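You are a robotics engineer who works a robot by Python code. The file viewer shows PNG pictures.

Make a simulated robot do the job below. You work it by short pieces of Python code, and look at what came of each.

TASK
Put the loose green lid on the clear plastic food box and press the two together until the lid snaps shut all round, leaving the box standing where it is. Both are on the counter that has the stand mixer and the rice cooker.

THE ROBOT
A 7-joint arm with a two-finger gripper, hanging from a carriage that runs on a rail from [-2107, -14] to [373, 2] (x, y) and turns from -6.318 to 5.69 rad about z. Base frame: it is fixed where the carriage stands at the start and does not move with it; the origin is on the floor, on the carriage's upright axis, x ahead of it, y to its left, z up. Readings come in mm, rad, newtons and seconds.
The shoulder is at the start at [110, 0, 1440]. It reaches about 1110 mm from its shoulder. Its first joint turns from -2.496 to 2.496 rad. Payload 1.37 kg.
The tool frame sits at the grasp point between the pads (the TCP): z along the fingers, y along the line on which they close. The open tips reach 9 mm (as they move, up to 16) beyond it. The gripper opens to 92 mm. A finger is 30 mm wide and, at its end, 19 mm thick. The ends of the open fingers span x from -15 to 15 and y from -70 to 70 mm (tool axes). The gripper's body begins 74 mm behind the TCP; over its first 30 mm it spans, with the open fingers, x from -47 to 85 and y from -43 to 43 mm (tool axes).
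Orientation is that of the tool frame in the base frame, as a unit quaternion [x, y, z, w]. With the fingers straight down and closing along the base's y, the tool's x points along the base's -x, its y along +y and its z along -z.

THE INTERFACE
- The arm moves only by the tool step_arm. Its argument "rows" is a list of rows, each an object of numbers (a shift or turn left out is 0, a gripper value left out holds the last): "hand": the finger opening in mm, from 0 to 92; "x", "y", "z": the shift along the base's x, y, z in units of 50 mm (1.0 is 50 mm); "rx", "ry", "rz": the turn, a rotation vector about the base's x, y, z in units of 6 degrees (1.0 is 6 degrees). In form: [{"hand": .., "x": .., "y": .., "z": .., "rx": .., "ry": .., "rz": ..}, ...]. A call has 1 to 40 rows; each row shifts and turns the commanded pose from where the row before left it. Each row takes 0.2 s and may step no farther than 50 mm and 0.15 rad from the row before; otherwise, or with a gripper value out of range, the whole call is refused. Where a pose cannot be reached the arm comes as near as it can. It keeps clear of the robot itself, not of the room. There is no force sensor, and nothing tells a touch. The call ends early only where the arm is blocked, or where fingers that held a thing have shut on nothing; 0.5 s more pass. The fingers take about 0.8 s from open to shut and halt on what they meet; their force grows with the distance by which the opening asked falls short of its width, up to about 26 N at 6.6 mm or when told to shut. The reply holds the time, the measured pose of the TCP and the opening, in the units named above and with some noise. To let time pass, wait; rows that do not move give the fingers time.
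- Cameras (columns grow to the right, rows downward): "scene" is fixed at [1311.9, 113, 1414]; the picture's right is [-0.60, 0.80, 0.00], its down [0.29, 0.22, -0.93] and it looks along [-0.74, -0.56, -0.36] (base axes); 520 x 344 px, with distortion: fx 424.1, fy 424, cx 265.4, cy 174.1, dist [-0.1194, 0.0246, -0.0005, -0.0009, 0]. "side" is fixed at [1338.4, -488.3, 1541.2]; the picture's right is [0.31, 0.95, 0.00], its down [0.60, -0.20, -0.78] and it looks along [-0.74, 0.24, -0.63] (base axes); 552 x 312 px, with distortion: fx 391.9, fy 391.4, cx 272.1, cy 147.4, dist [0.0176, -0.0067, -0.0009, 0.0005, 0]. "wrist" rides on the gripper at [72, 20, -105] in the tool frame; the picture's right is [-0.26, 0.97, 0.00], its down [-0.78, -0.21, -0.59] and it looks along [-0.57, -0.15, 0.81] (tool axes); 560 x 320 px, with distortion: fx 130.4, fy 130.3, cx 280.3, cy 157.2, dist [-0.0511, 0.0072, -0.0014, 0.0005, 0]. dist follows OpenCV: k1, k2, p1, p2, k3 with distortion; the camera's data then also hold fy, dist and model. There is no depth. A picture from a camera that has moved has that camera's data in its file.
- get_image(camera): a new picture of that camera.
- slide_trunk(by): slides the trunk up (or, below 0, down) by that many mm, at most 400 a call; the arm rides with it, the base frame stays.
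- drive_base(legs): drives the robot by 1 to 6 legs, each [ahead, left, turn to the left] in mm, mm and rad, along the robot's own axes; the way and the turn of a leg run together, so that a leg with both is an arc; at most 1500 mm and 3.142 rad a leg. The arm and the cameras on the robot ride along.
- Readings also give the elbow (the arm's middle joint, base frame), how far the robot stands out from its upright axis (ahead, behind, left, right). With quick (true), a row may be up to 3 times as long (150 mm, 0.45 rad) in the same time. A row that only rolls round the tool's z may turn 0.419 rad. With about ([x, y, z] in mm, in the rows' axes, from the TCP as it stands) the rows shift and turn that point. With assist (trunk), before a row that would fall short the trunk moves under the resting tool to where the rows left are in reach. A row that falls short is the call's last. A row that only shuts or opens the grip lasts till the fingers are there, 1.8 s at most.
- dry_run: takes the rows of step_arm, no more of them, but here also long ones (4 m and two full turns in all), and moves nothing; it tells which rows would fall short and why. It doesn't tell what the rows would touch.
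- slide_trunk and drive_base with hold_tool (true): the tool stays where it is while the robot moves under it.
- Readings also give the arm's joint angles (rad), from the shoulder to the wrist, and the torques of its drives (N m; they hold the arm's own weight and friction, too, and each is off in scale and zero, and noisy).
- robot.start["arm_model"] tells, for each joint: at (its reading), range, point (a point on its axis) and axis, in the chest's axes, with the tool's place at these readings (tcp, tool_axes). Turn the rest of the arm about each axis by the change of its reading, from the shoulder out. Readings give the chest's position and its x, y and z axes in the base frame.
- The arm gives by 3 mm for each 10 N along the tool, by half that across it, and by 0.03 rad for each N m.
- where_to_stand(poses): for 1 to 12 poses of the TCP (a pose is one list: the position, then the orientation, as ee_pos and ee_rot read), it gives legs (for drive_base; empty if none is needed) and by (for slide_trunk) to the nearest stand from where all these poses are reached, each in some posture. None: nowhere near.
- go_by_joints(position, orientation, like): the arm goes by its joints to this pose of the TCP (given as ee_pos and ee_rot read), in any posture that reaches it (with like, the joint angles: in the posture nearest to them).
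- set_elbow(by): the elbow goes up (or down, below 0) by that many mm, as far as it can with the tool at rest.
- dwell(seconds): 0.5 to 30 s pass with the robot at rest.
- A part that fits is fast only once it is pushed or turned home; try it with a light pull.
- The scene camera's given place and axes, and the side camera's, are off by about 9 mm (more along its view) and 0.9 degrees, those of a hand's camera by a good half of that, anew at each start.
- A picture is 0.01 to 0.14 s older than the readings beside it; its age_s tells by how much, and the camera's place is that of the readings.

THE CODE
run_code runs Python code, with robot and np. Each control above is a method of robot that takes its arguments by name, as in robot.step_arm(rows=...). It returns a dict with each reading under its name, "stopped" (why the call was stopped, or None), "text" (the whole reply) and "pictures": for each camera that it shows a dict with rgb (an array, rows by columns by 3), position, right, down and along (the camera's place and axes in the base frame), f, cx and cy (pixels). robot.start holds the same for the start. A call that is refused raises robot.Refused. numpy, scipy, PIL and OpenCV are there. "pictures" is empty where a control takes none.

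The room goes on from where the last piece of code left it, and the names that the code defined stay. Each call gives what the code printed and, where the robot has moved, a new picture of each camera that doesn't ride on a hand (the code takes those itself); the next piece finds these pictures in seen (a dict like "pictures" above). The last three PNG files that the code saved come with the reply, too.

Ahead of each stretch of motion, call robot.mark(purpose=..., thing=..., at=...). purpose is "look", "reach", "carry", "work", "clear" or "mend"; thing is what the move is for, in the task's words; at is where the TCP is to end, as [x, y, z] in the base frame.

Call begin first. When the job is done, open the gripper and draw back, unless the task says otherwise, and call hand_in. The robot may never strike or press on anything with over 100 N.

Request:
begin()

```text
The code runs in /workdir/runs/start0.
time: 0.0
ee_pos: [797.4, 9.7, 1152.4]
ee_rot: [0.001, 1.0, 0.001, 0.0]
gripper_width: 92.1
joint angles: [0.496, 0.588, -0.332, 0.086, 0.134, -0.686, 0.222]
joint torques: [1.3, 23.14, -0.75, 6.12, 0.45, -0.23, -0.02]
elbow: [580.8, -40.3, 1371.9]
trunk travel left (down, up): [-271.0, 310.0]
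robot x, y, heading: [1.7, -0.3, 0.001]
stands out: [860.0, 140.0, 105.0, 158.0]
chest position: [0.4, 0.4, 1353.9]
chest axes: [[1.0, 0.0, 0.0], [0.0, 1.0, 0.0], [0.0, 0.0, 1.0]]
at 0 s; pictures: scene, side
```

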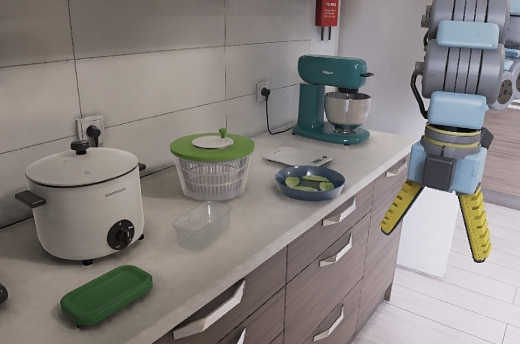

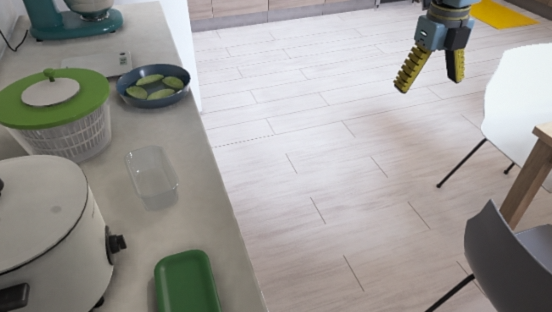

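```python
import cv2, json
from PIL import Image
print({k:(v if k not in('pictures',) else None) for k,v in robot.start.items()})
for c,p in robot.start['pictures'].items():
    print(c,{k:(v if k!='rgb' else v.shape) for k,v in p.items()})
w=robot.get_image(camera='wrist')
print({k:(v if k!='rgb' else v.shape) for k,v in w['pictures']['wrist'].items()})
def up(rgb,name,s=3,box=None):
    im=Image.fromarray(rgb)
    if box: im=im.crop(box)
    im=im.resize((im.width*s,im.height*s),Image.BICUBIC); im.save(name)
up(robot.start['pictures']['scene']['rgb'],'scene.png')
up(robot.start['pictures']['side']['rgb'],'side.png')
up(w['pictures']['wrist']['rgb'],'wrist.png')
```

```text
{'stopped': None, 'text': 'time: 0.0\nee_pos: [797.4, 9.7, 1152.4]\nee_rot: [0.001, 1.0, 0.001, 0.0]\ngripper_width: 92.1\njoint angles: [0.496, 0.588, -0.332, 0.086, 0.134, -0.686, 0.222]\njoint torques: [1.3, 23.14, -0.75, 6.12, 0.45, -0.23, -0.02]\nelbow: [580.8, -40.3, 1371.9]\ntrunk travel left (down, up): [-271.0, 310.0]\nrobot x, y, heading: [1.7, -0.3, 0.001]\nstands out: [860.0, 140.0, 105.0, 158.0]\nchest position: [0.4, 0.4, 1353.9]\nchest axes: [[1.0, 0.0, 0.0], [0.0, 1.0, 0.0], [0.0, 0.0, 1.0]]', 'time': 0.0, 'ee_pos': [797.4, 9.7, 1152.4], 'ee_rot': [0.001, 1.0, 0.001, 0.0], 'gripper_width': 92.1, 'joint angles': [0.496, 0.588, -0.332, 0.086, 0.134, -0.686, 0.222], 'joint torques': [1.3, 23.14, -0.75, 6.12, 0.45, -0.23, -0.02], 'elbow': [580.8, -40.3, 1371.9], 'trunk travel left (down, up)': [-271.0, 310.0], 'robot x, y, heading': [1.7, -0.3, 0.001], 'stands out': [860.0, 140.0, 105.0, 158.0], 'chest position': [0.4, 0.4, 1353.9], 'chest axes': [[1.0, 0.0, 0.0], [0.0, 1.0, 0.0], [0.0, 0.0, 1.0]], 'pictures': None, 'arm_model': {'at': [0.49602, 0.58783, -0.33214, 0.08517, 0.13404, -0.68661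, 0.22253], 'range': [[-2.46091, 2.46091], [-0.41888, 0.64577], [-0.62832, 0.62832], [-0.29671, 0.64577], [-2.86234, 2.86234], [-0.68068, 0.68068], [-3.00197, 3.00197]], 'point': [[110.0, 0.0, 85.0], [198.6, -47.9, -83.0], [323.7, -90.3, -57.6], [579.9, -40.2, 17.0], [638.6, -26.9, 49.0], [798.4, 9.2, 11.5], [798.4, 9.2, -48.5]], 'axis': [[0.0, 0.0, -1.0], [-1.4278, -2.6384, 0.0], [0.3367, -0.1822, -1.963], [0.6299, -3.9218, 0.4721], [0.8609, 0.1948, 0.47], [0.6621, -2.926, 0.0003], [0.0002, -0.0001, -1.0]], 'slides': [False, False, False, False, False, False, False], 'tcp': [798.4, 9.2, -201.5], 'tool_axes': [[-1.0, -0.0001, -0.0002], [-0.0001, 1.0, -0.0001], [0.0002, -0.0001, -1.0]]}}
scene {'position': array([1311.9,  113. , 1414. ]), 'right': array([-0.6013,  0.799 ,  0.    ]), 'down': array([ 0.2891,  0.2176, -0.9322]), 'along': array([-0.7449, -0.5606, -0.3619]), 'f': 424.1, 'cx': 265.4, 'cy': 174.1, 'fy': 424.0, 'dist': array([-0.1194,  0.0246, -0.0005, -0.0009,  0.    ]), 'model': 'radial', 'age_s': 0.085, 'rgb': (344, 520, 3)}
wrist {'position': array([ 726.5,   28.9, 1259.1]), 'right': array([2.628e-01, 9.649e-01, 8.000e-04]), 'down': array([ 0.7798, -0.2129,  0.5887]), 'along': array([ 0.5682, -0.1541, -0.8083]), 'f': 130.4, 'cx': 280.3, 'cy': 157.2, 'fy': 130.3, 'dist': array([-0.0511,  0.0072, -0.0014,  0.0005,  0.    ]), 'model': 'radial', 'age_s': 0.051, 'rgb': (320, 560, 3)}
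side {'position': array([1338.4, -488.3, 1541.2]), 'right': array([0.3149, 0.9491, 0.    ]), 'down': array([ 0.5987, -0.1986, -0.7759]), 'along': array([-0.7365,  0.2443, -0.6308]), 'f': 391.9, 'cx': 272.1, 'cy': 147.4, 'fy': 391.4, 'dist': array([ 0.0176, -0.0067, -0.0009,  0.0005,  0.    ]), 'model': 'radial', 'age_s': 0.128, 'rgb': (312, 552, 3)}
{'position': array([ 726.5,   28.9, 1259.1]), 'right': array([2.628e-01, 9.649e-01, 8.000e-04]), 'down': array([ 0.7798, -0.2129,  0.5887]), 'along': array([ 0.5682, -0.1541, -0.8083]), 'f': 130.4, 'cx': 280.3, 'cy': 157.2, 'fy': 130.3, 'dist': array([-0.0511,  0.0072, -0.0014,  0.0005,  0.    ]), 'model': 'radial', 'age_s': 0.051, 'rgb': (320, 560, 3)}
at 0 s; pictures: scene.png, side.png, wrist.png
```

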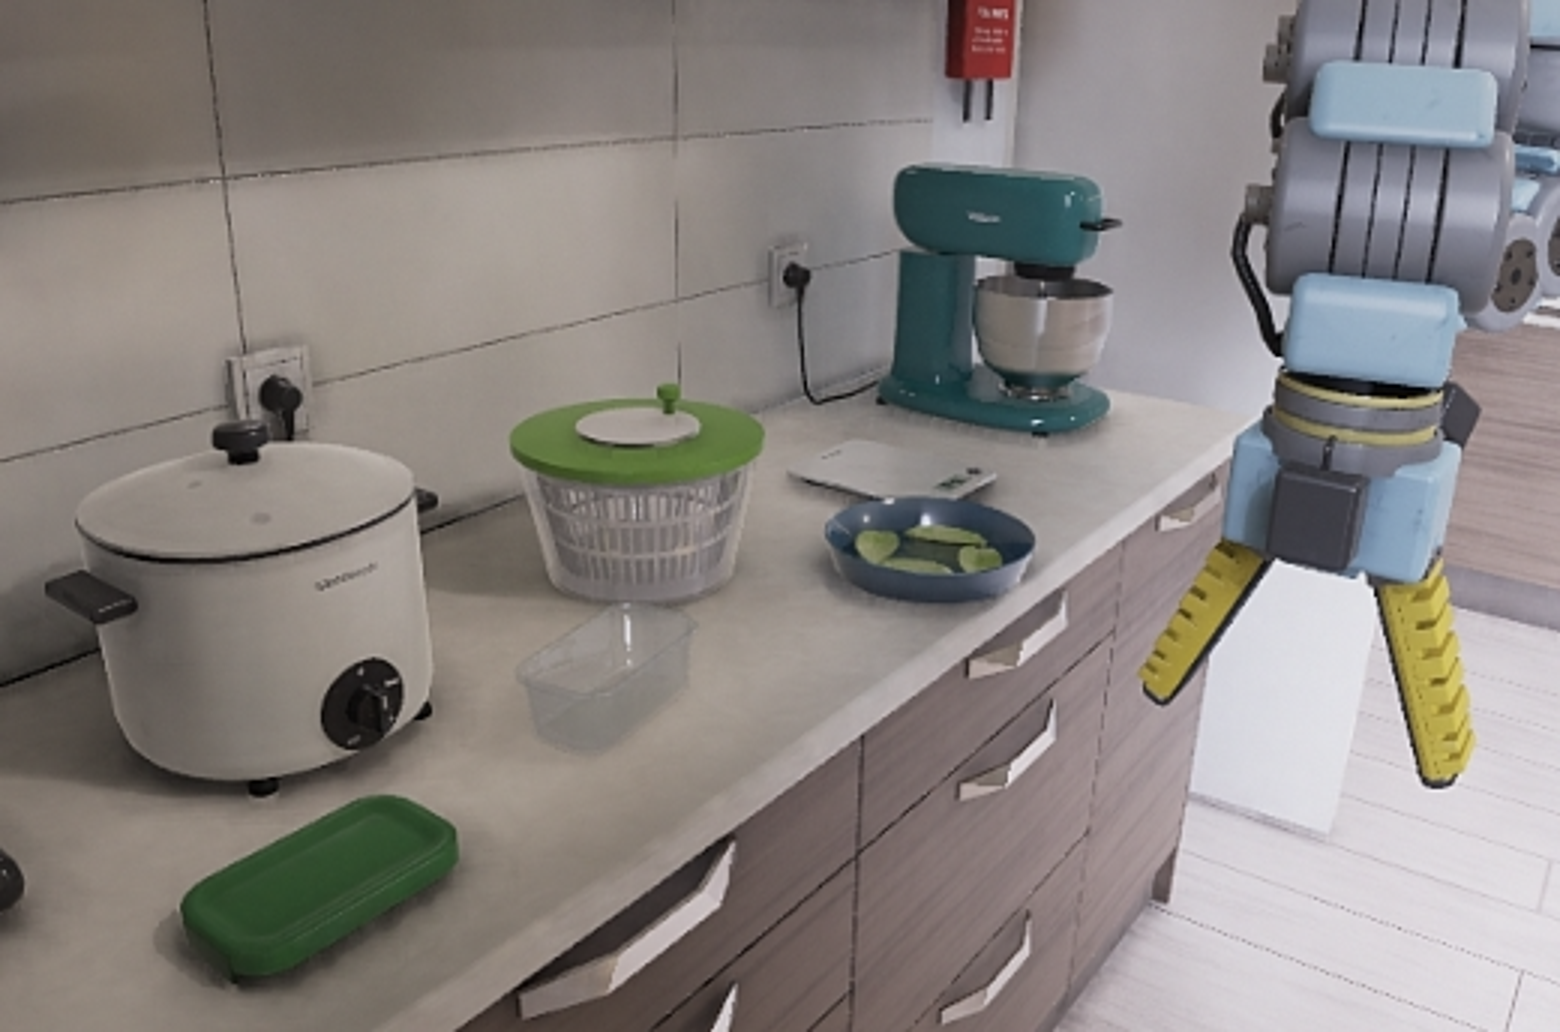

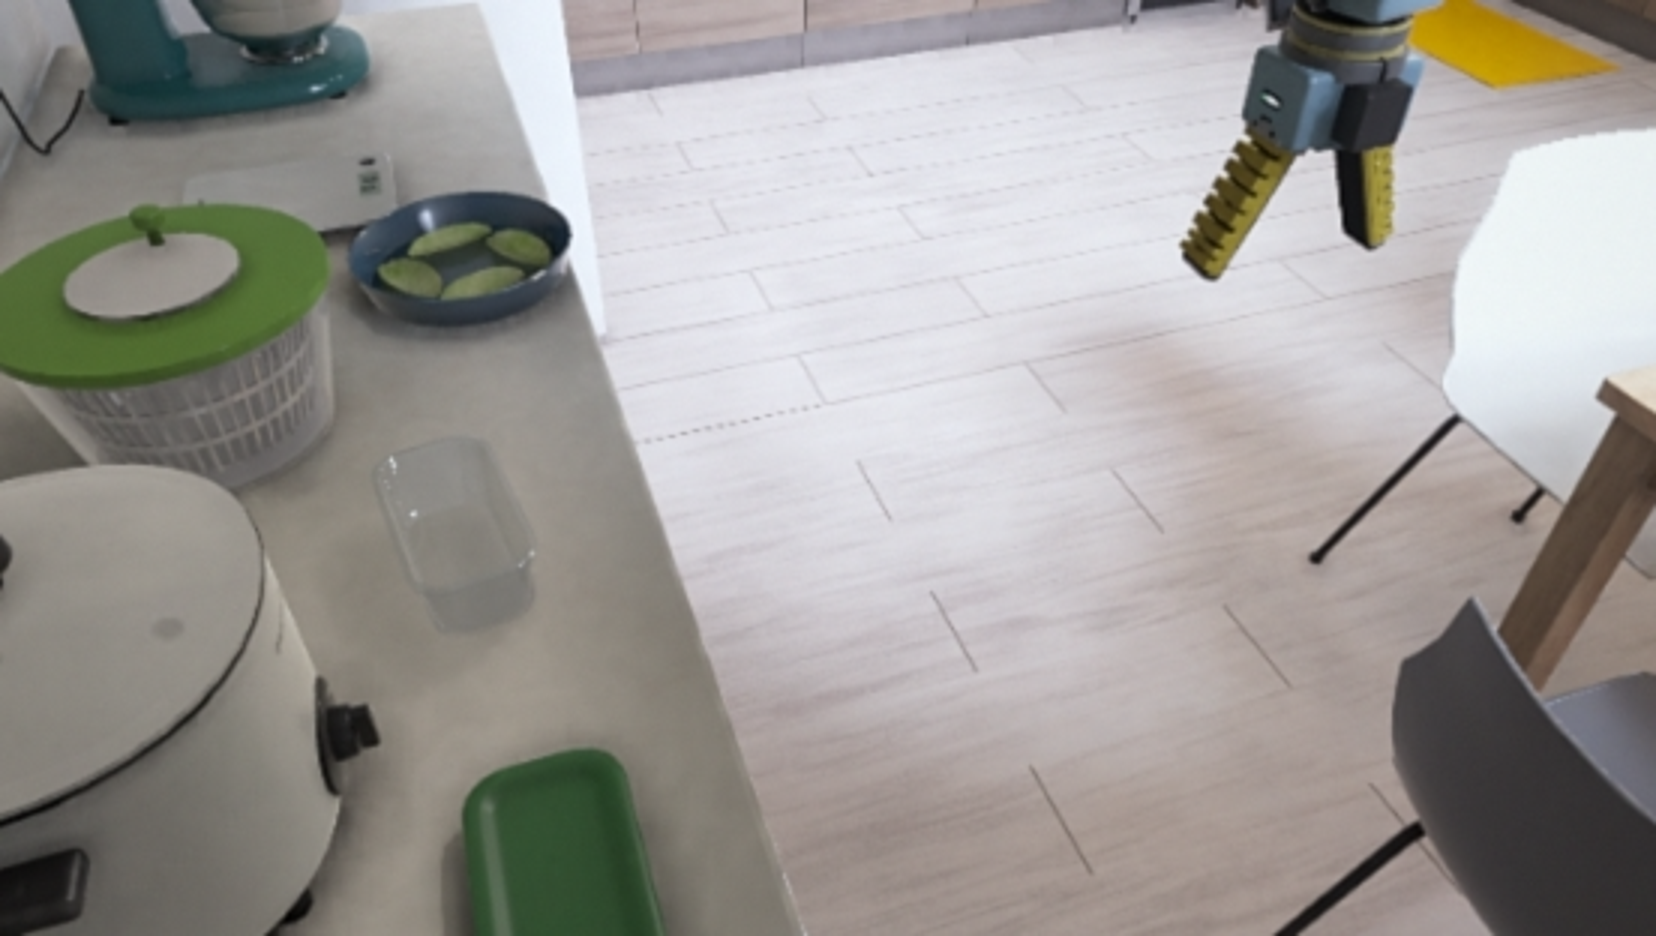

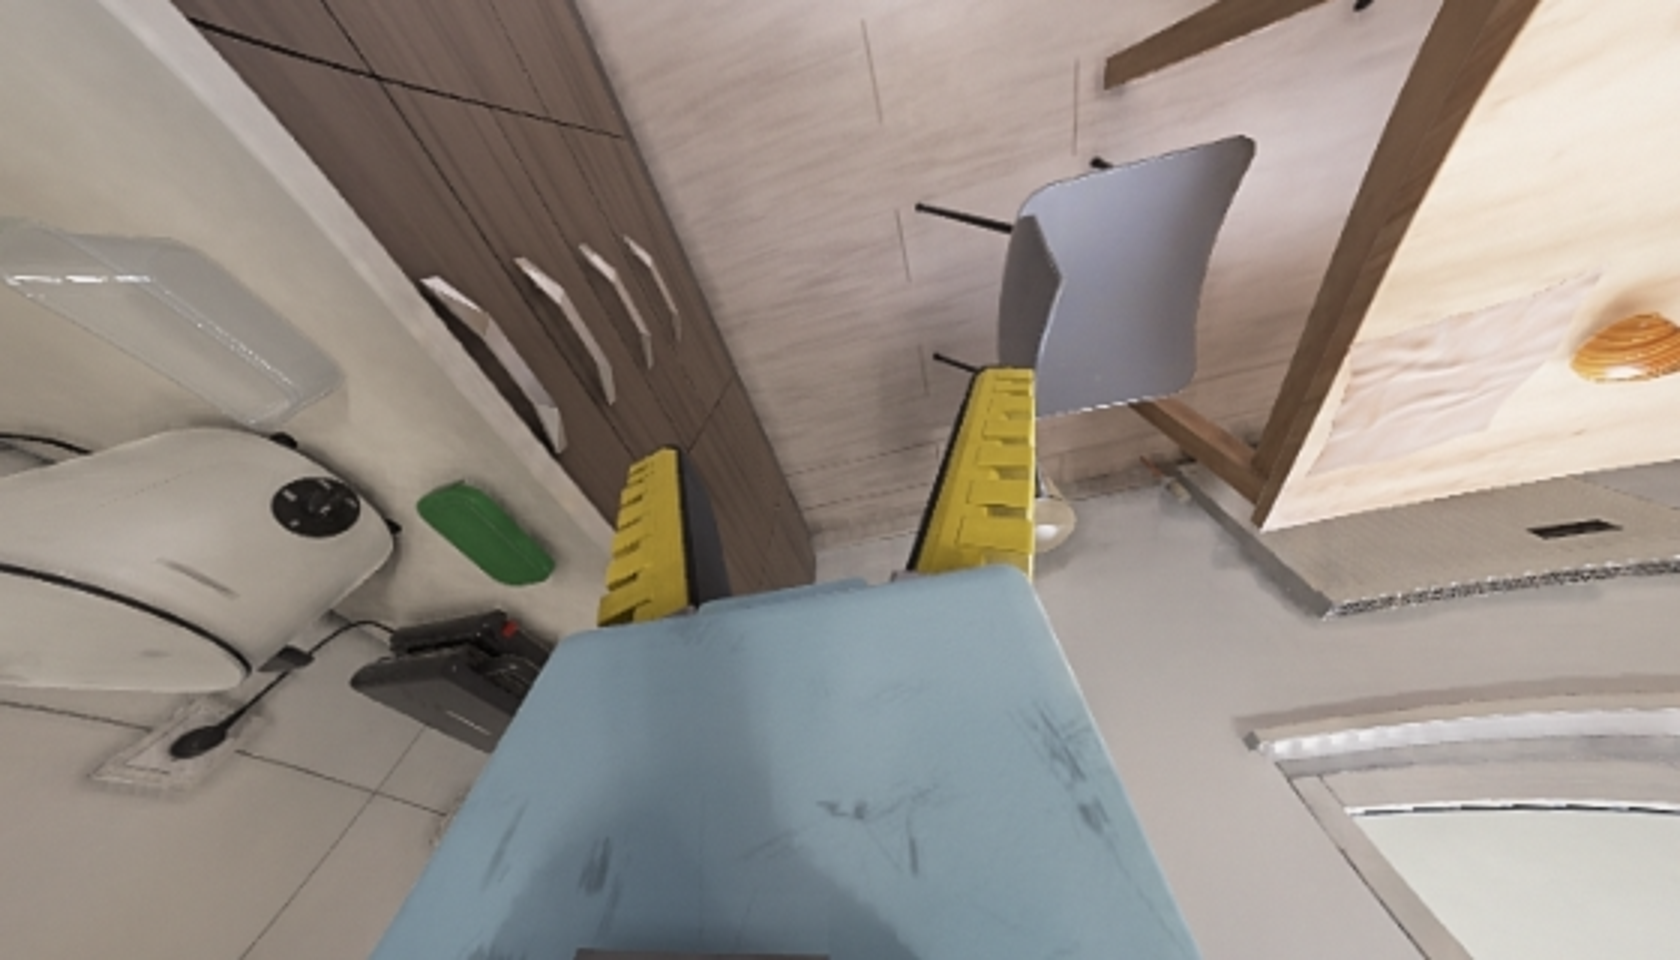

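```python
from scipy.spatial.transform import Rotation as Rot
from scipy.optimize import least_squares
def avg(cam,n=8):
    ps=[robot.get_image(camera=cam)['pictures'][cam] for _ in range(n)]
    p=dict(ps[0]); p['f32']=np.mean([q['rgb'].astype(np.float32) for q in ps],0); p['rgb']=p['f32'].round().astype(np.uint8)
    for k in ('position','right','down','along'): p[k]=np.mean([q[k] for q in ps],0)
    return p
def KK(p): return np.array([[p['f'],0,p['cx']],[0,p['fy'],p['cy']],[0,0,1.]])
def RR(p):
    R=np.array([p['right'],p['down'],p['along']],float); u,s,vt=np.linalg.svd(R); return u@vt
def proj(p,X):
    X=np.atleast_2d(np.array(X,float)); c=(X-p['position'])@RR(p).T
    x=c[:,0]/c[:,2]; y=c[:,1]/c[:,2]; k1,k2,p1,p2,k3=p['dist']; r2=x*x+y*y
    g=1+k1*r2+k2*r2**2+k3*r2**3
    xd=x*g+2*p1*x*y+p2*(r2+2*x*x); yd=y*g+p1*(r2+2*y*y)+2*p2*x*y
    return np.c_[xd*p['f']+p['cx'],yd*p['fy']+p['cy']]
def ray(p,uv):
    uv=np.array(uv,float).reshape(-1,1,2)
    n=cv2.undistortPointsIter(uv,KK(p),np.array(p['dist'],float),None,None,(cv2.TERM_CRITERIA_COUNT|cv2.TERM_CRITERIA_EPS,200,1e-9)).reshape(-1,2)
    d=np.c_[n,np.ones(len(n))]@RR(p); return d/np.linalg.norm(d,axis=1)[:,None]
def onz(p,uv,z):
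    d=ray(p,uv); t=(z-p['position'][2])/d[:,2]; return p['position']+d*t[:,None]
def tri(obs):
    A=np.zeros((3,3));b=np.zeros(3);L=[]
    for p,uv in obs:
        d=ray(p,uv)[0];M=np.eye(3)-np.outer(d,d);A+=M;b+=M@p['position'];L.append((M,p['position']))
    X=np.linalg.solve(A,b); return X,[round(float(np.linalg.norm(M@(X-o))),1) for M,o in L]
def zoom(p,box,name,s=8,curves=(),gain=None,grid=True):
    x0,y0,x1,y1=box
    a=p.get('f32',p['rgb']).astype(np.float32)[y0:y1,x0:x1]
    if gain:
        lo,hi=np.percentile(a,gain[0]),np.percentile(a,gain[1]); a=(a-lo)/(hi-lo)*255
    a=cv2.resize(a,None,fx=s,fy=s,interpolation=cv2.INTER_CUBIC).clip(0,255).astype(np.uint8).copy()
    if grid:
        for x in range((x0+9)//10*10,x1,10):
            X=int((x-x0+.5)*s); cv2.line(a,(X,0),(X,8),(255,255,0),1); cv2.putText(a,str(x),(X-12,20),0,.4,(255,255,0),1)
        for y in range((y0+9)//10*10,y1,10):
            Y=int((y-y0+.5)*s); cv2.line(a,(0,Y),(8,Y),(255,255,0),1); cv2.putText(a,str(y),(10,Y+4),0,.4,(255,255,0),1)
    for uv,col in curves:
        for u,v in uv:
            cv2.circle(a,(int(round((u-x0+.5)*s-.5)),int(round((v-y0+.5)*s-.5))),1,col,-1)
    Image.fromarray(a).save(name)
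S0=avg('scene',12);D0=avg('side',12);W0=avg('wrist',12)
zoom(S0,(45,185,245,340),'a.png',7)
zoom(D0,(100,135,240,312),'b.png',7)
zoom(W0,(0,60,200,210),'c.png',7)
```

```text
at 0 s; pictures: a.png, b.png, c.png
```

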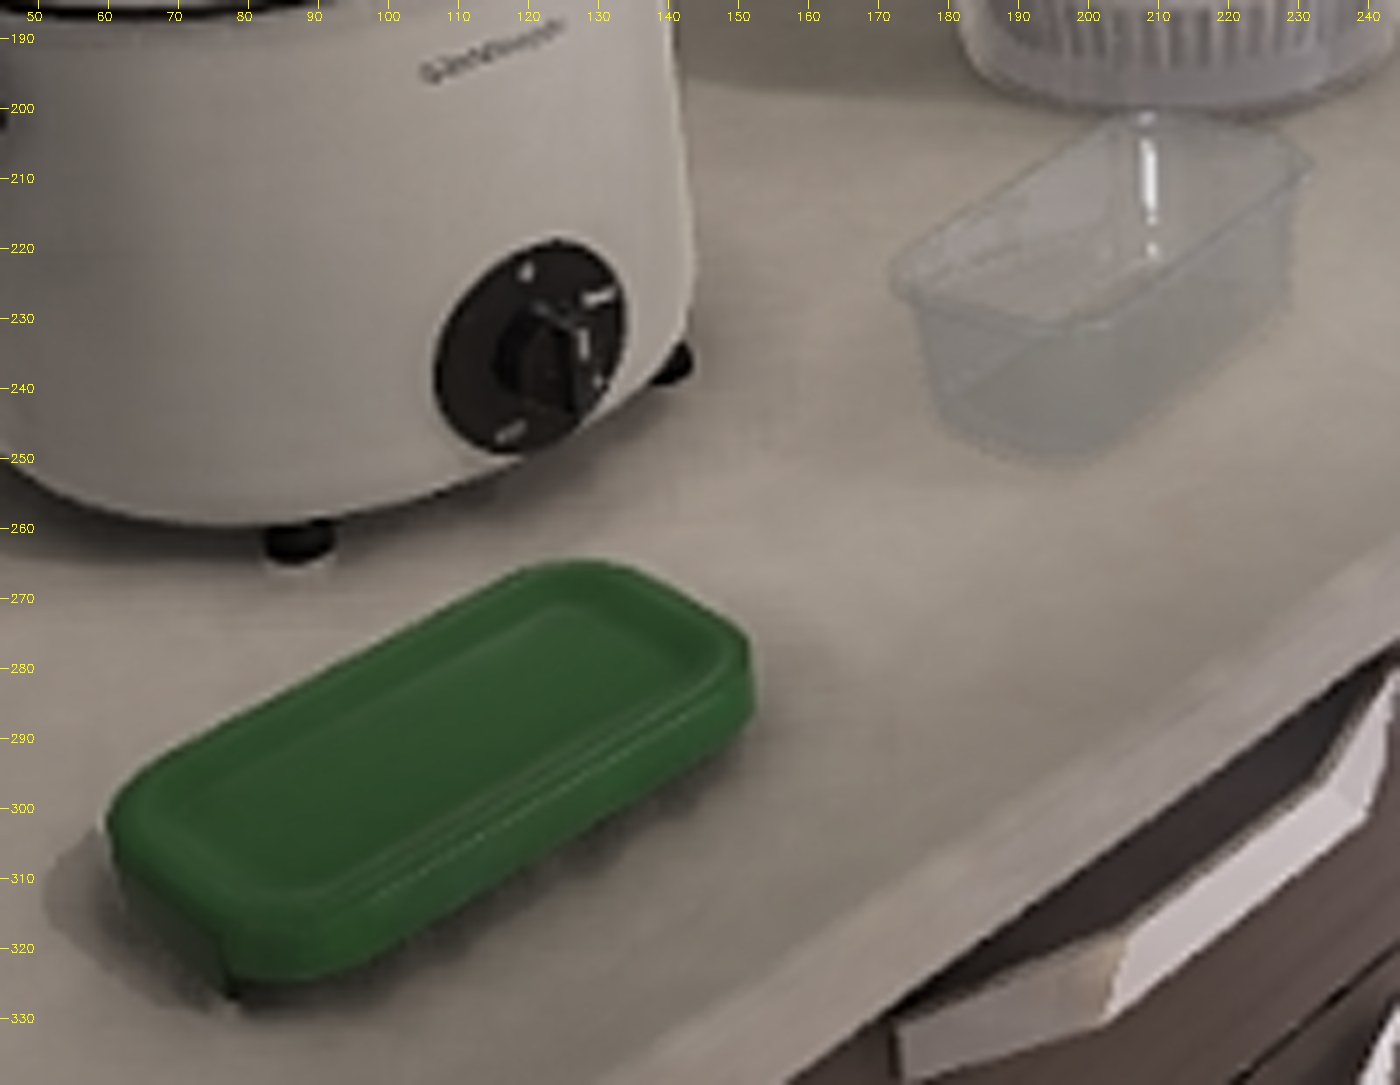

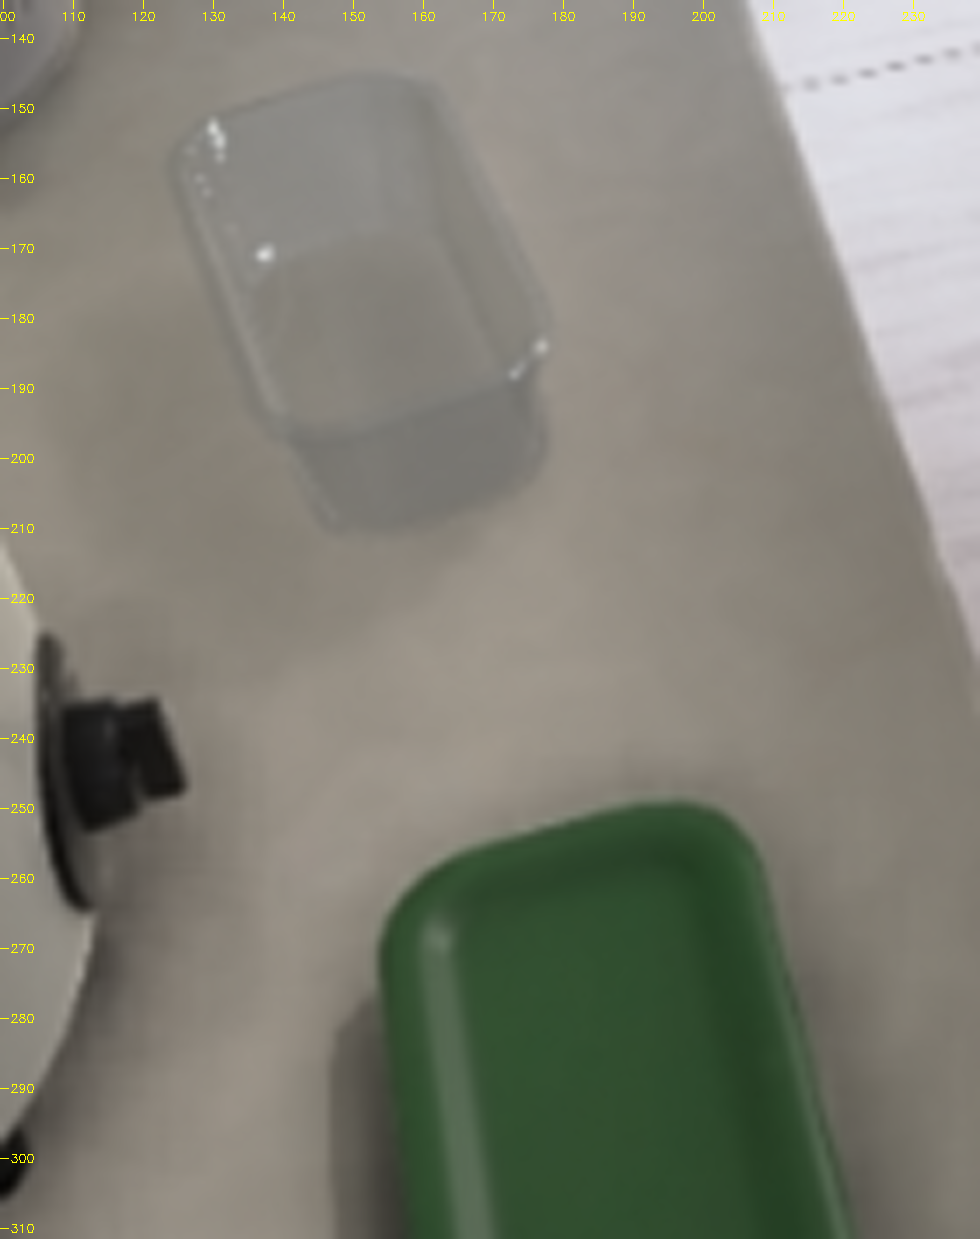

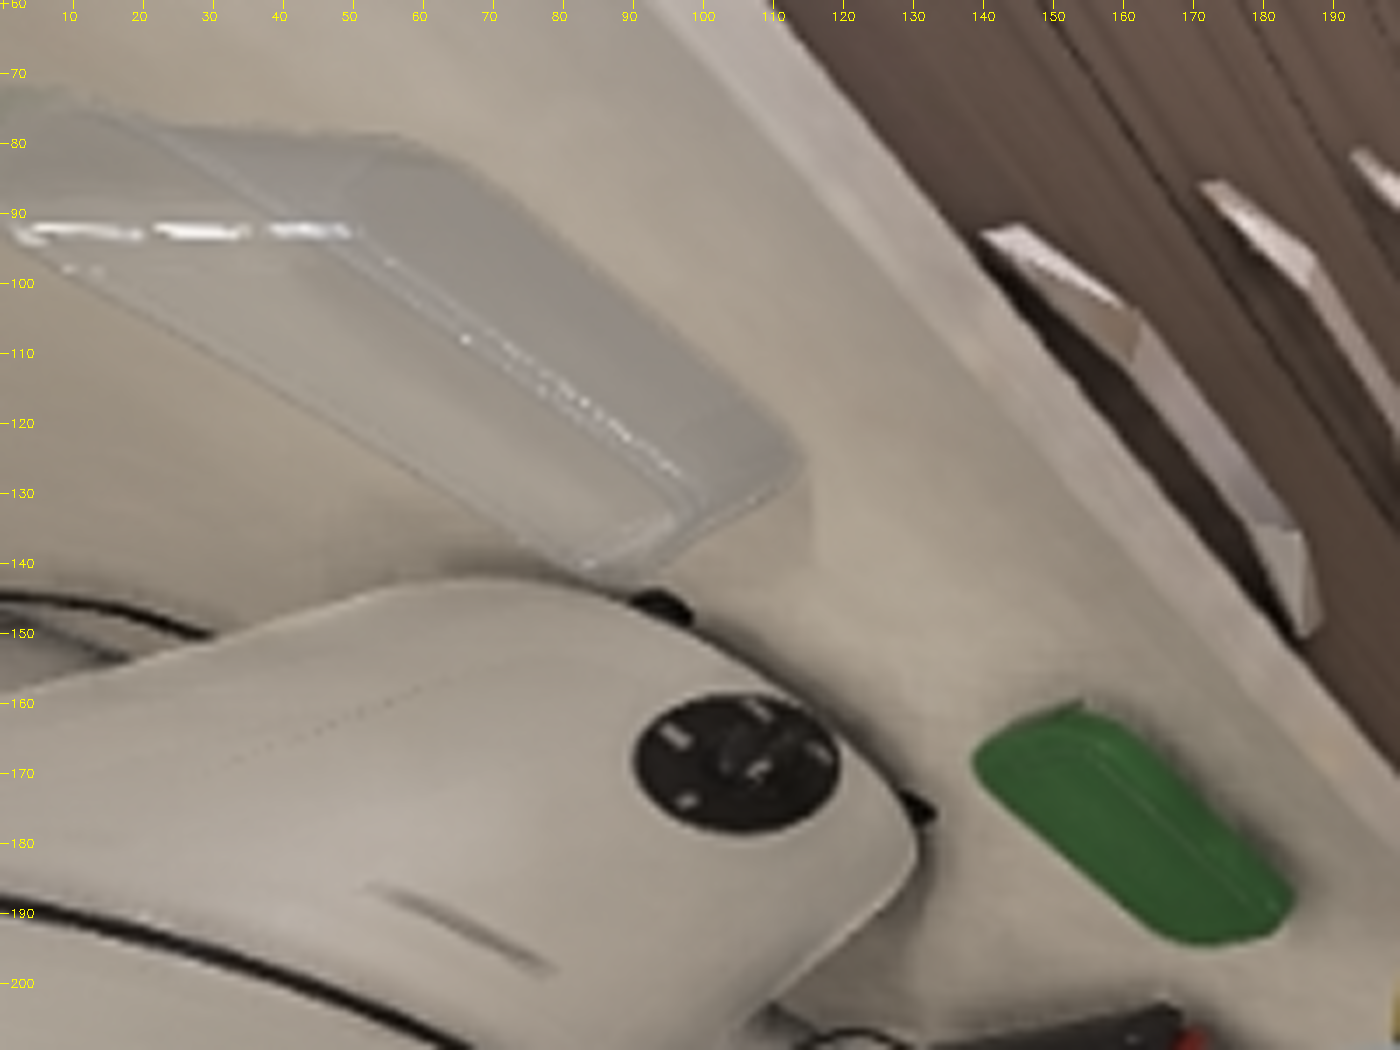

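```python
def gam(p,g=0.5):
    q=dict(p); q['f32']=255*(p['f32']/255)**g; return q
zoom(gam(S0),(48,258,160,338),'a.png',12,gain=(0.1,99.9))
zoom(gam(W0),(130,150,192,202),'b.png',18,gain=(0.1,99.9))
zoom(S0,(165,192,240,258),'c.png',16,gain=(0.5,99.5))
print('spinner knob',tri([(S0,(667/3,391/3)),(D0,(147/3,216/3))]))
print('foot',tri([(S0,(87.3,263)),(D0,(101,302)),(W0,(131.5,175))]))
print('knob',tri([(S0,(128,236)),(D0,(123.5,241)),(W0,(108,168))]))
print('boxc',tri([(S0,(202,216)),(D0,(151,170))]))
for z in (880,900,920,940):
    print(z,onz(S0,[(60,302),(128,265),(152,277),(86,317)],z).round(0).tolist(),onz(D0,[(156,262),(204,251)],z).round(0).tolist())
```

```text
spinner knob (array([ 407.34216321, -722.27978021, 1090.95613929]), [12.8, 12.8])
foot (array([ 913.91052906, -660.7737543 ,  900.3891466 ]), [14.5, 11.1, 7.6])
knob (array([ 837.86454624, -608.27483268,  954.96941076]), [11.9, 9.7, 5.7])
boxc (array([ 683.61983429, -539.21462288,  972.3336494 ]), [11.7, 11.7])
880 [[1025.0, -617.0, 880.0], [855.0, -620.0, 880.0], [851.0, -540.0, 880.0], [1016.0, -535.0, 880.0]] [[834.0, -561.0, 880.0], [838.0, -467.0, 880.0]]
900 [[1036.0, -589.0, 900.0], [872.0, -593.0, 900.0], [869.0, -516.0, 900.0], [1027.0, -511.0, 900.0]] [[849.0, -559.0, 900.0], [853.0, -468.0, 900.0]]
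920 [[1047.0, -562.0, 920.0], [889.0, -565.0, 920.0], [886.0, -491.0, 920.0], [1038.0, -487.0, 920.0]] [[864.0, -557.0, 920.0], [868.0, -468.0, 920.0]]
940 [[1057.0, -535.0, 940.0], [907.0, -538.0, 940.0], [903.0, -467.0, 940.0], [1050.0, -462.0, 940.0]] [[880.0, -555.0, 940.0], [883.0, -469.0, 940.0]]
at 0 s; pictures: a.png, b.png, c.png
```

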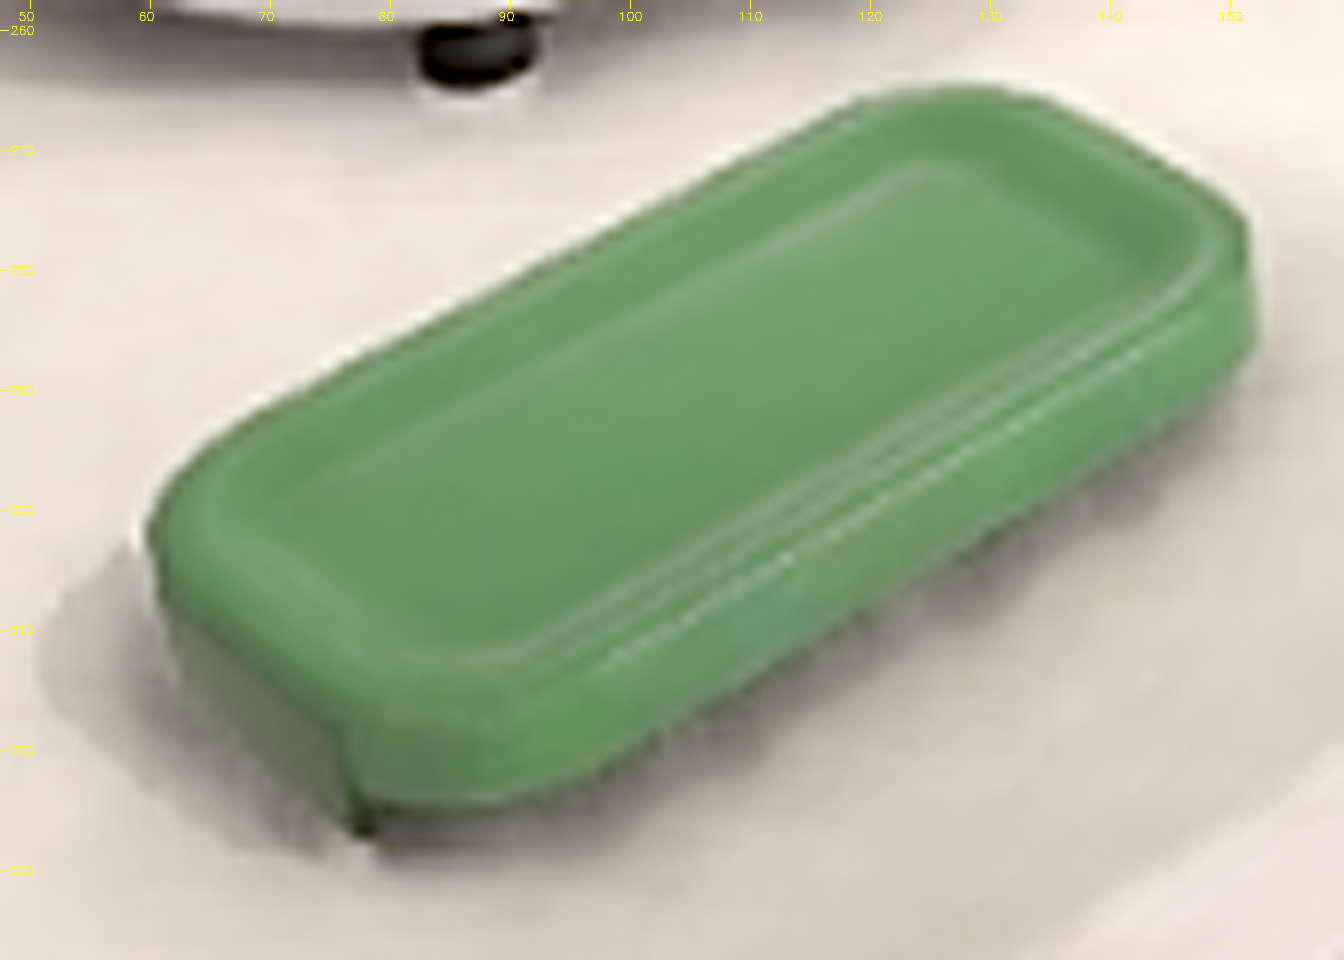

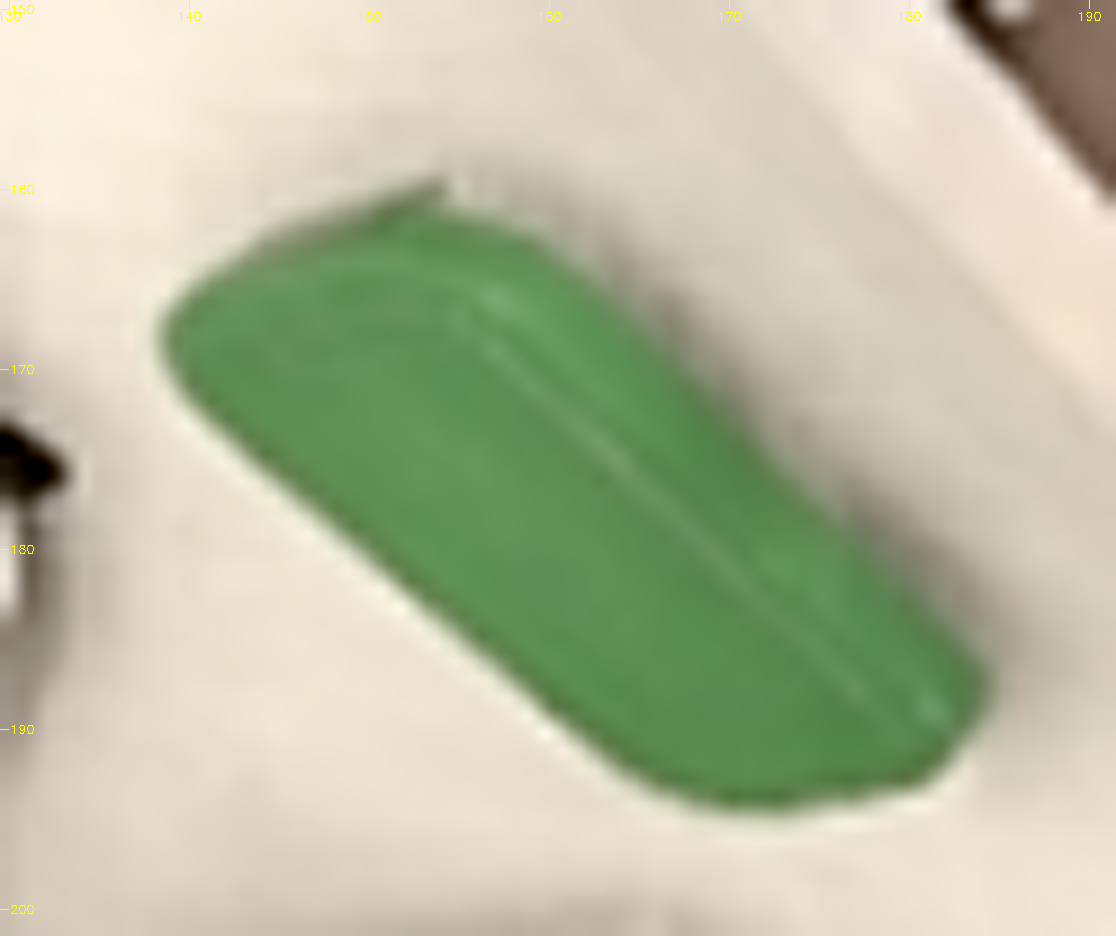

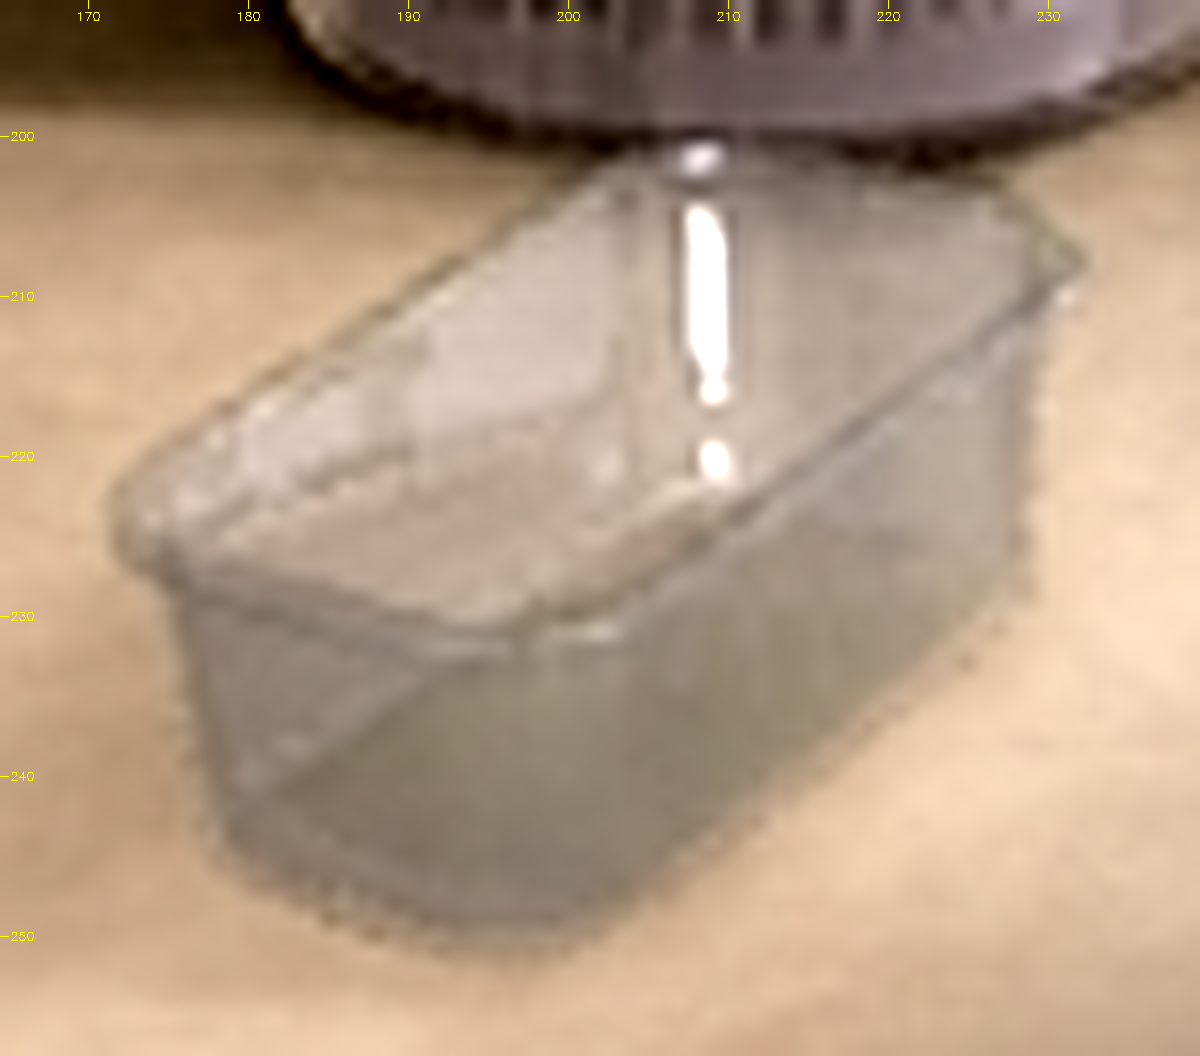

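```python
def qz(deg): return (Rot.from_euler('z',deg,degrees=True)*Rot.from_quat([0,1,0,0])).as_quat().tolist()
poses=[[955,-525,910]+qz(0),[955,-525,1050]+qz(0),[685,-535,1050]+qz(10),[685,-535,965]+qz(10),[620,-545,965]+qz(10),[750,-525,965]+qz(10)]
r=robot.where_to_stand(poses=poses);print(r)
r=robot.dry_run(rows=[dict(x=(955-797)/50,y=(-525-10)/50,z=-2),dict(z=-2.8)]);print(r['text'])
for z in (950,965,980):
    print(z,onz(S0,[(172,224),(205,200.5),(232,207),(200,231)],z).round(0).tolist(),onz(D0,[(140,197),(125,154),(160,146),(177,186)],z).round(0).tolist())
print(onz(W0,[(139,168),(155,165),(182,189),(168,194)],920).round(0))
print(onz(S0,[(130,343),(245,266),(400,147)],900).round(0),onz(D0,[(160,3),(212,148),(268,310)],900).round(0))
```

```text
{'stopped': None, 'text': 'legs: None\nby: None', 'legs': None, 'by': None, 'pictures': {}}
would fall short: row 1, 2 (row 1: the arm can't take that pose from this posture; short by 457.0 mm and 0.0 rad; no clear posture reaches the last pose from here; with assist the robot looks for a place from which the rows are in reach)
950 [[745.0, -586.0, 950.0], [604.0, -617.0, 950.0], [591.0, -535.0, 950.0], [729.0, -510.0, 950.0]] [[717.0, -570.0, 950.0], [563.0, -594.0, 950.0], [559.0, -513.0, 950.0], [708.0, -493.0, 950.0]]
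965 [[763.0, -564.0, 965.0], [627.0, -594.0, 965.0], [614.0, -514.0, 965.0], [748.0, -490.0, 965.0]] [[733.0, -568.0, 965.0], [583.0, -591.0, 965.0], [578.0, -512.0, 965.0], [724.0, -493.0, 965.0]]
980 [[782.0, -541.0, 980.0], [650.0, -570.0, 980.0], [637.0, -493.0, 980.0], [767.0, -470.0, 980.0]] [[748.0, -566.0, 980.0], [603.0, -588.0, 980.0], [598.0, -512.0, 980.0], [740.0, -493.0, 980.0]]
[[ 877. -546.  920.]
 [ 882. -472.  920.]
 [1015. -465.  920.]
 [1027. -551.  920.]]
[[1017. -393.  900.]
 [ 718. -389.  900.]
 [-319. -428.  900.]] [[-602. -402.  900.]
 [ 543. -388.  900.]
 [1008. -386.  900.]]
at 0 s; pictures: scene, side
```

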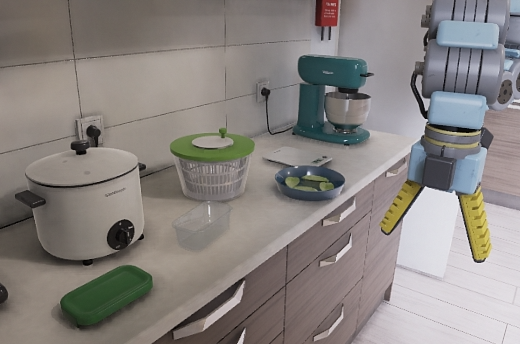

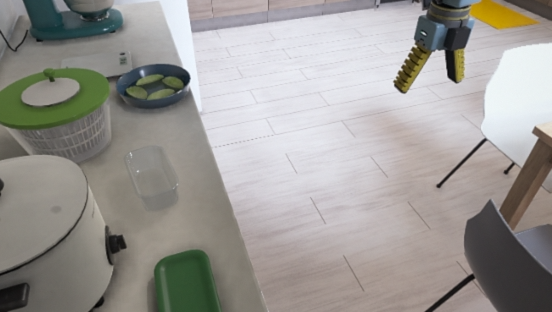

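```python
AM=robot.start['arm_model'];q0=np.array(AM['at']);RG=np.array(AM['range']);PT=np.array(AM['point']);AX=np.array(AM['axis'])
def fk(q,pts=False):
    R=np.eye(3);t=np.zeros(3);P=[]
    for i in range(7):
        P.append(R@PT[i]+t)
        Ri=Rot.from_rotvec(AX[i]*(q[i]-q0[i])).as_matrix()
        t=R@(PT[i]-Ri@PT[i])+t;R=R@Ri
    p=R@np.array(AM['tcp'])+t;Rt=R@np.array(AM['tool_axes']).T
    return (p,Rt,np.array(P)) if pts else (p,Rt)
def ik(pos,quat,chest,head,qi=None,reg=2.0):
    Rc=Rot.from_euler('z',head).as_matrix();p=Rc.T@(np.array(pos)-chest);Rt=Rc.T@Rot.from_quat(quat).as_matrix()
    qi=np.clip(q0 if qi is None else qi,RG[:,0]+1e-3,RG[:,1]-1e-3)
    def f(q):
        a,b=fk(q);return np.r_[a-p,300*Rot.from_matrix(b@Rt.T).as_rotvec(),reg*(q-qi)*np.linalg.norm(AX,axis=1)]
    s=least_squares(f,qi,bounds=(RG[:,0],RG[:,1]));return s.x,np.linalg.norm(s.fun[:6])
for dz in (-200,-300,-400,-500,-600,-700,-750):
    print(dz,[ (r,int(ik([110+r,0,dz],qz(30),np.zeros(3),0)[1])) for r in range(350,1000,50)])
for P in poses: print(P[:3],robot.where_to_stand(poses=[P])['text'].replace('\n',' '))
print(robot.where_to_stand(poses=poses[:2])['text'],robot.where_to_stand(poses=poses[2:])['text'])
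```

```text
-200 [(350, 200), (400, 160), (450, 120), (500, 78), (550, 37), (600, 0), (650, 0), (700, 0), (750, 25), (800, 63), (850, 103), (900, 144), (950, 184)]
-300 [(350, 120), (400, 95), (450, 91), (500, 58), (550, 23), (600, 0), (650, 0), (700, 0), (750, 16), (800, 57), (850, 98), (900, 139), (950, 181)]
-400 [(350, 57), (400, 19), (450, 0), (500, 0), (550, 0), (600, 0), (650, 0), (700, 0), (750, 23), (800, 64), (850, 105), (900, 146), (950, 188)]
-500 [(350, 31), (400, 0), (450, 0), (500, 0), (550, 0), (600, 0), (650, 0), (700, 3), (750, 43), (800, 83), (850, 123), (900, 164), (950, 206)]
-600 [(350, 34), (400, 6), (450, 0), (500, 0), (550, 0), (600, 0), (650, 0), (700, 36), (750, 75), (800, 114), (850, 153), (900, 193), (950, 234)]
-700 [(350, 0), (400, 0), (450, 0), (500, 0), (550, 0), (600, 12), (650, 46), (700, 82), (750, 119), (800, 156), (850, 194), (900, 233), (950, 273)]
-750 [(350, 0), (400, 0), (450, 0), (500, 0), (550, 9), (600, 41), (650, 74), (700, 109), (750, 145), (800, 181), (850, 219), (900, 257), (950, 296)]
[955, -525, 910] legs: [[368.5, 2.4, 0.0]] by: -200.0
[955, -525, 1050] legs: [[368.5, 2.4, 0.0]] by: -100.0
[685, -535, 1050] legs: [[143.5, 0.9, 0.0]] by: 0.0
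[685, -535, 965] legs: [[143.5, 0.9, 0.0]] by: -100.0
[620, -545, 965] legs: [[143.5, 0.9, 0.0]] by: 0.0
[750, -525, 965] legs: [[232.4, 1.5, 0.0]] by: 0.0
legs: [[368.5, 2.4, 0.0]]
by: -100.0 legs: [[218.5, 1.4, 0.0]]
by: 0.0
at 0 s; pictures: scene, side
```

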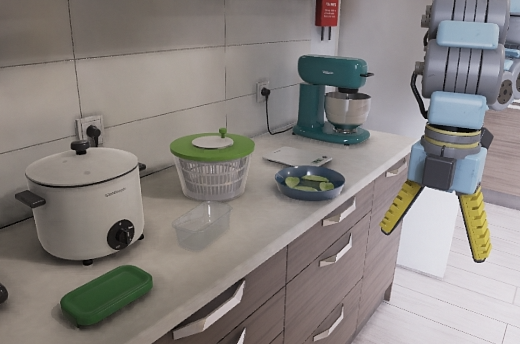

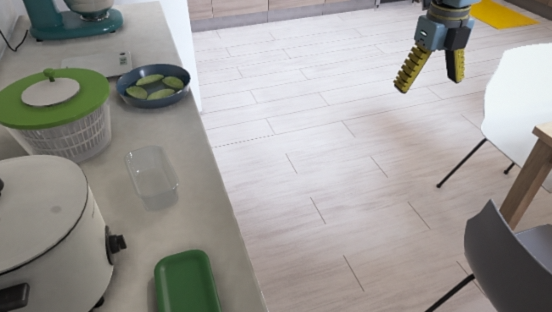

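```python
def leg_to(cur,x,head):
    th=head-cur[2]; d=np.array([x-cur[0],(x-cur[0])*16/2480]); c,s=np.cos(cur[2]),np.sin(cur[2]); d=np.array([[c,s],[-s,c]])@d
    if abs(th)<1e-4: return [float(d[0]),float(d[1]),0.0]
    a=np.sin(th)/th;b=(1-np.cos(th))/th
    v=np.linalg.solve([[a,-b],[b,a]],d); return [float(v[0]),float(v[1]),float(th)]
print(robot.get_image(camera='wrist')['text'])
robot.mark(purpose='reach',thing='green lid',at=[950,-520,912])
r=robot.drive_base(legs=[leg_to([0,0,0],170,-0.55)]);print(r['text'])
W1=avg('wrist',10);S1=avg('scene',8);D1=avg('side',8)
up(W1['rgb'],'wrist.png')
```

```text
taken
time: 2.0
ee_pos: [862.5, -398.3, 1153.5]
ee_rot: [0.265, 0.964, 0.001, 0.0]
gripper_width: 91.8
joint angles: [0.496, 0.588, -0.332, 0.086, 0.134, -0.686, 0.222]
joint torques: [2.01, 23.65, -1.44, 6.76, 0.38, -0.27, -0.04]
elbow: [650.0, -330.1, 1372.0]
trunk travel left (down, up): [-271.0, 310.0]
robot x, y, heading: [170.7, 3.5, -0.535]
stands out: [860.0, 140.0, 105.0, 158.0]
chest position: [170.9, 1.4, 1355.0]
chest axes: [[0.8601, -0.5102, 0.0], [0.5102, 0.8601, -0.0001], [0.0, 0.0001, 1.0]]
at 2 s; pictures: scene, side, wrist.png
```

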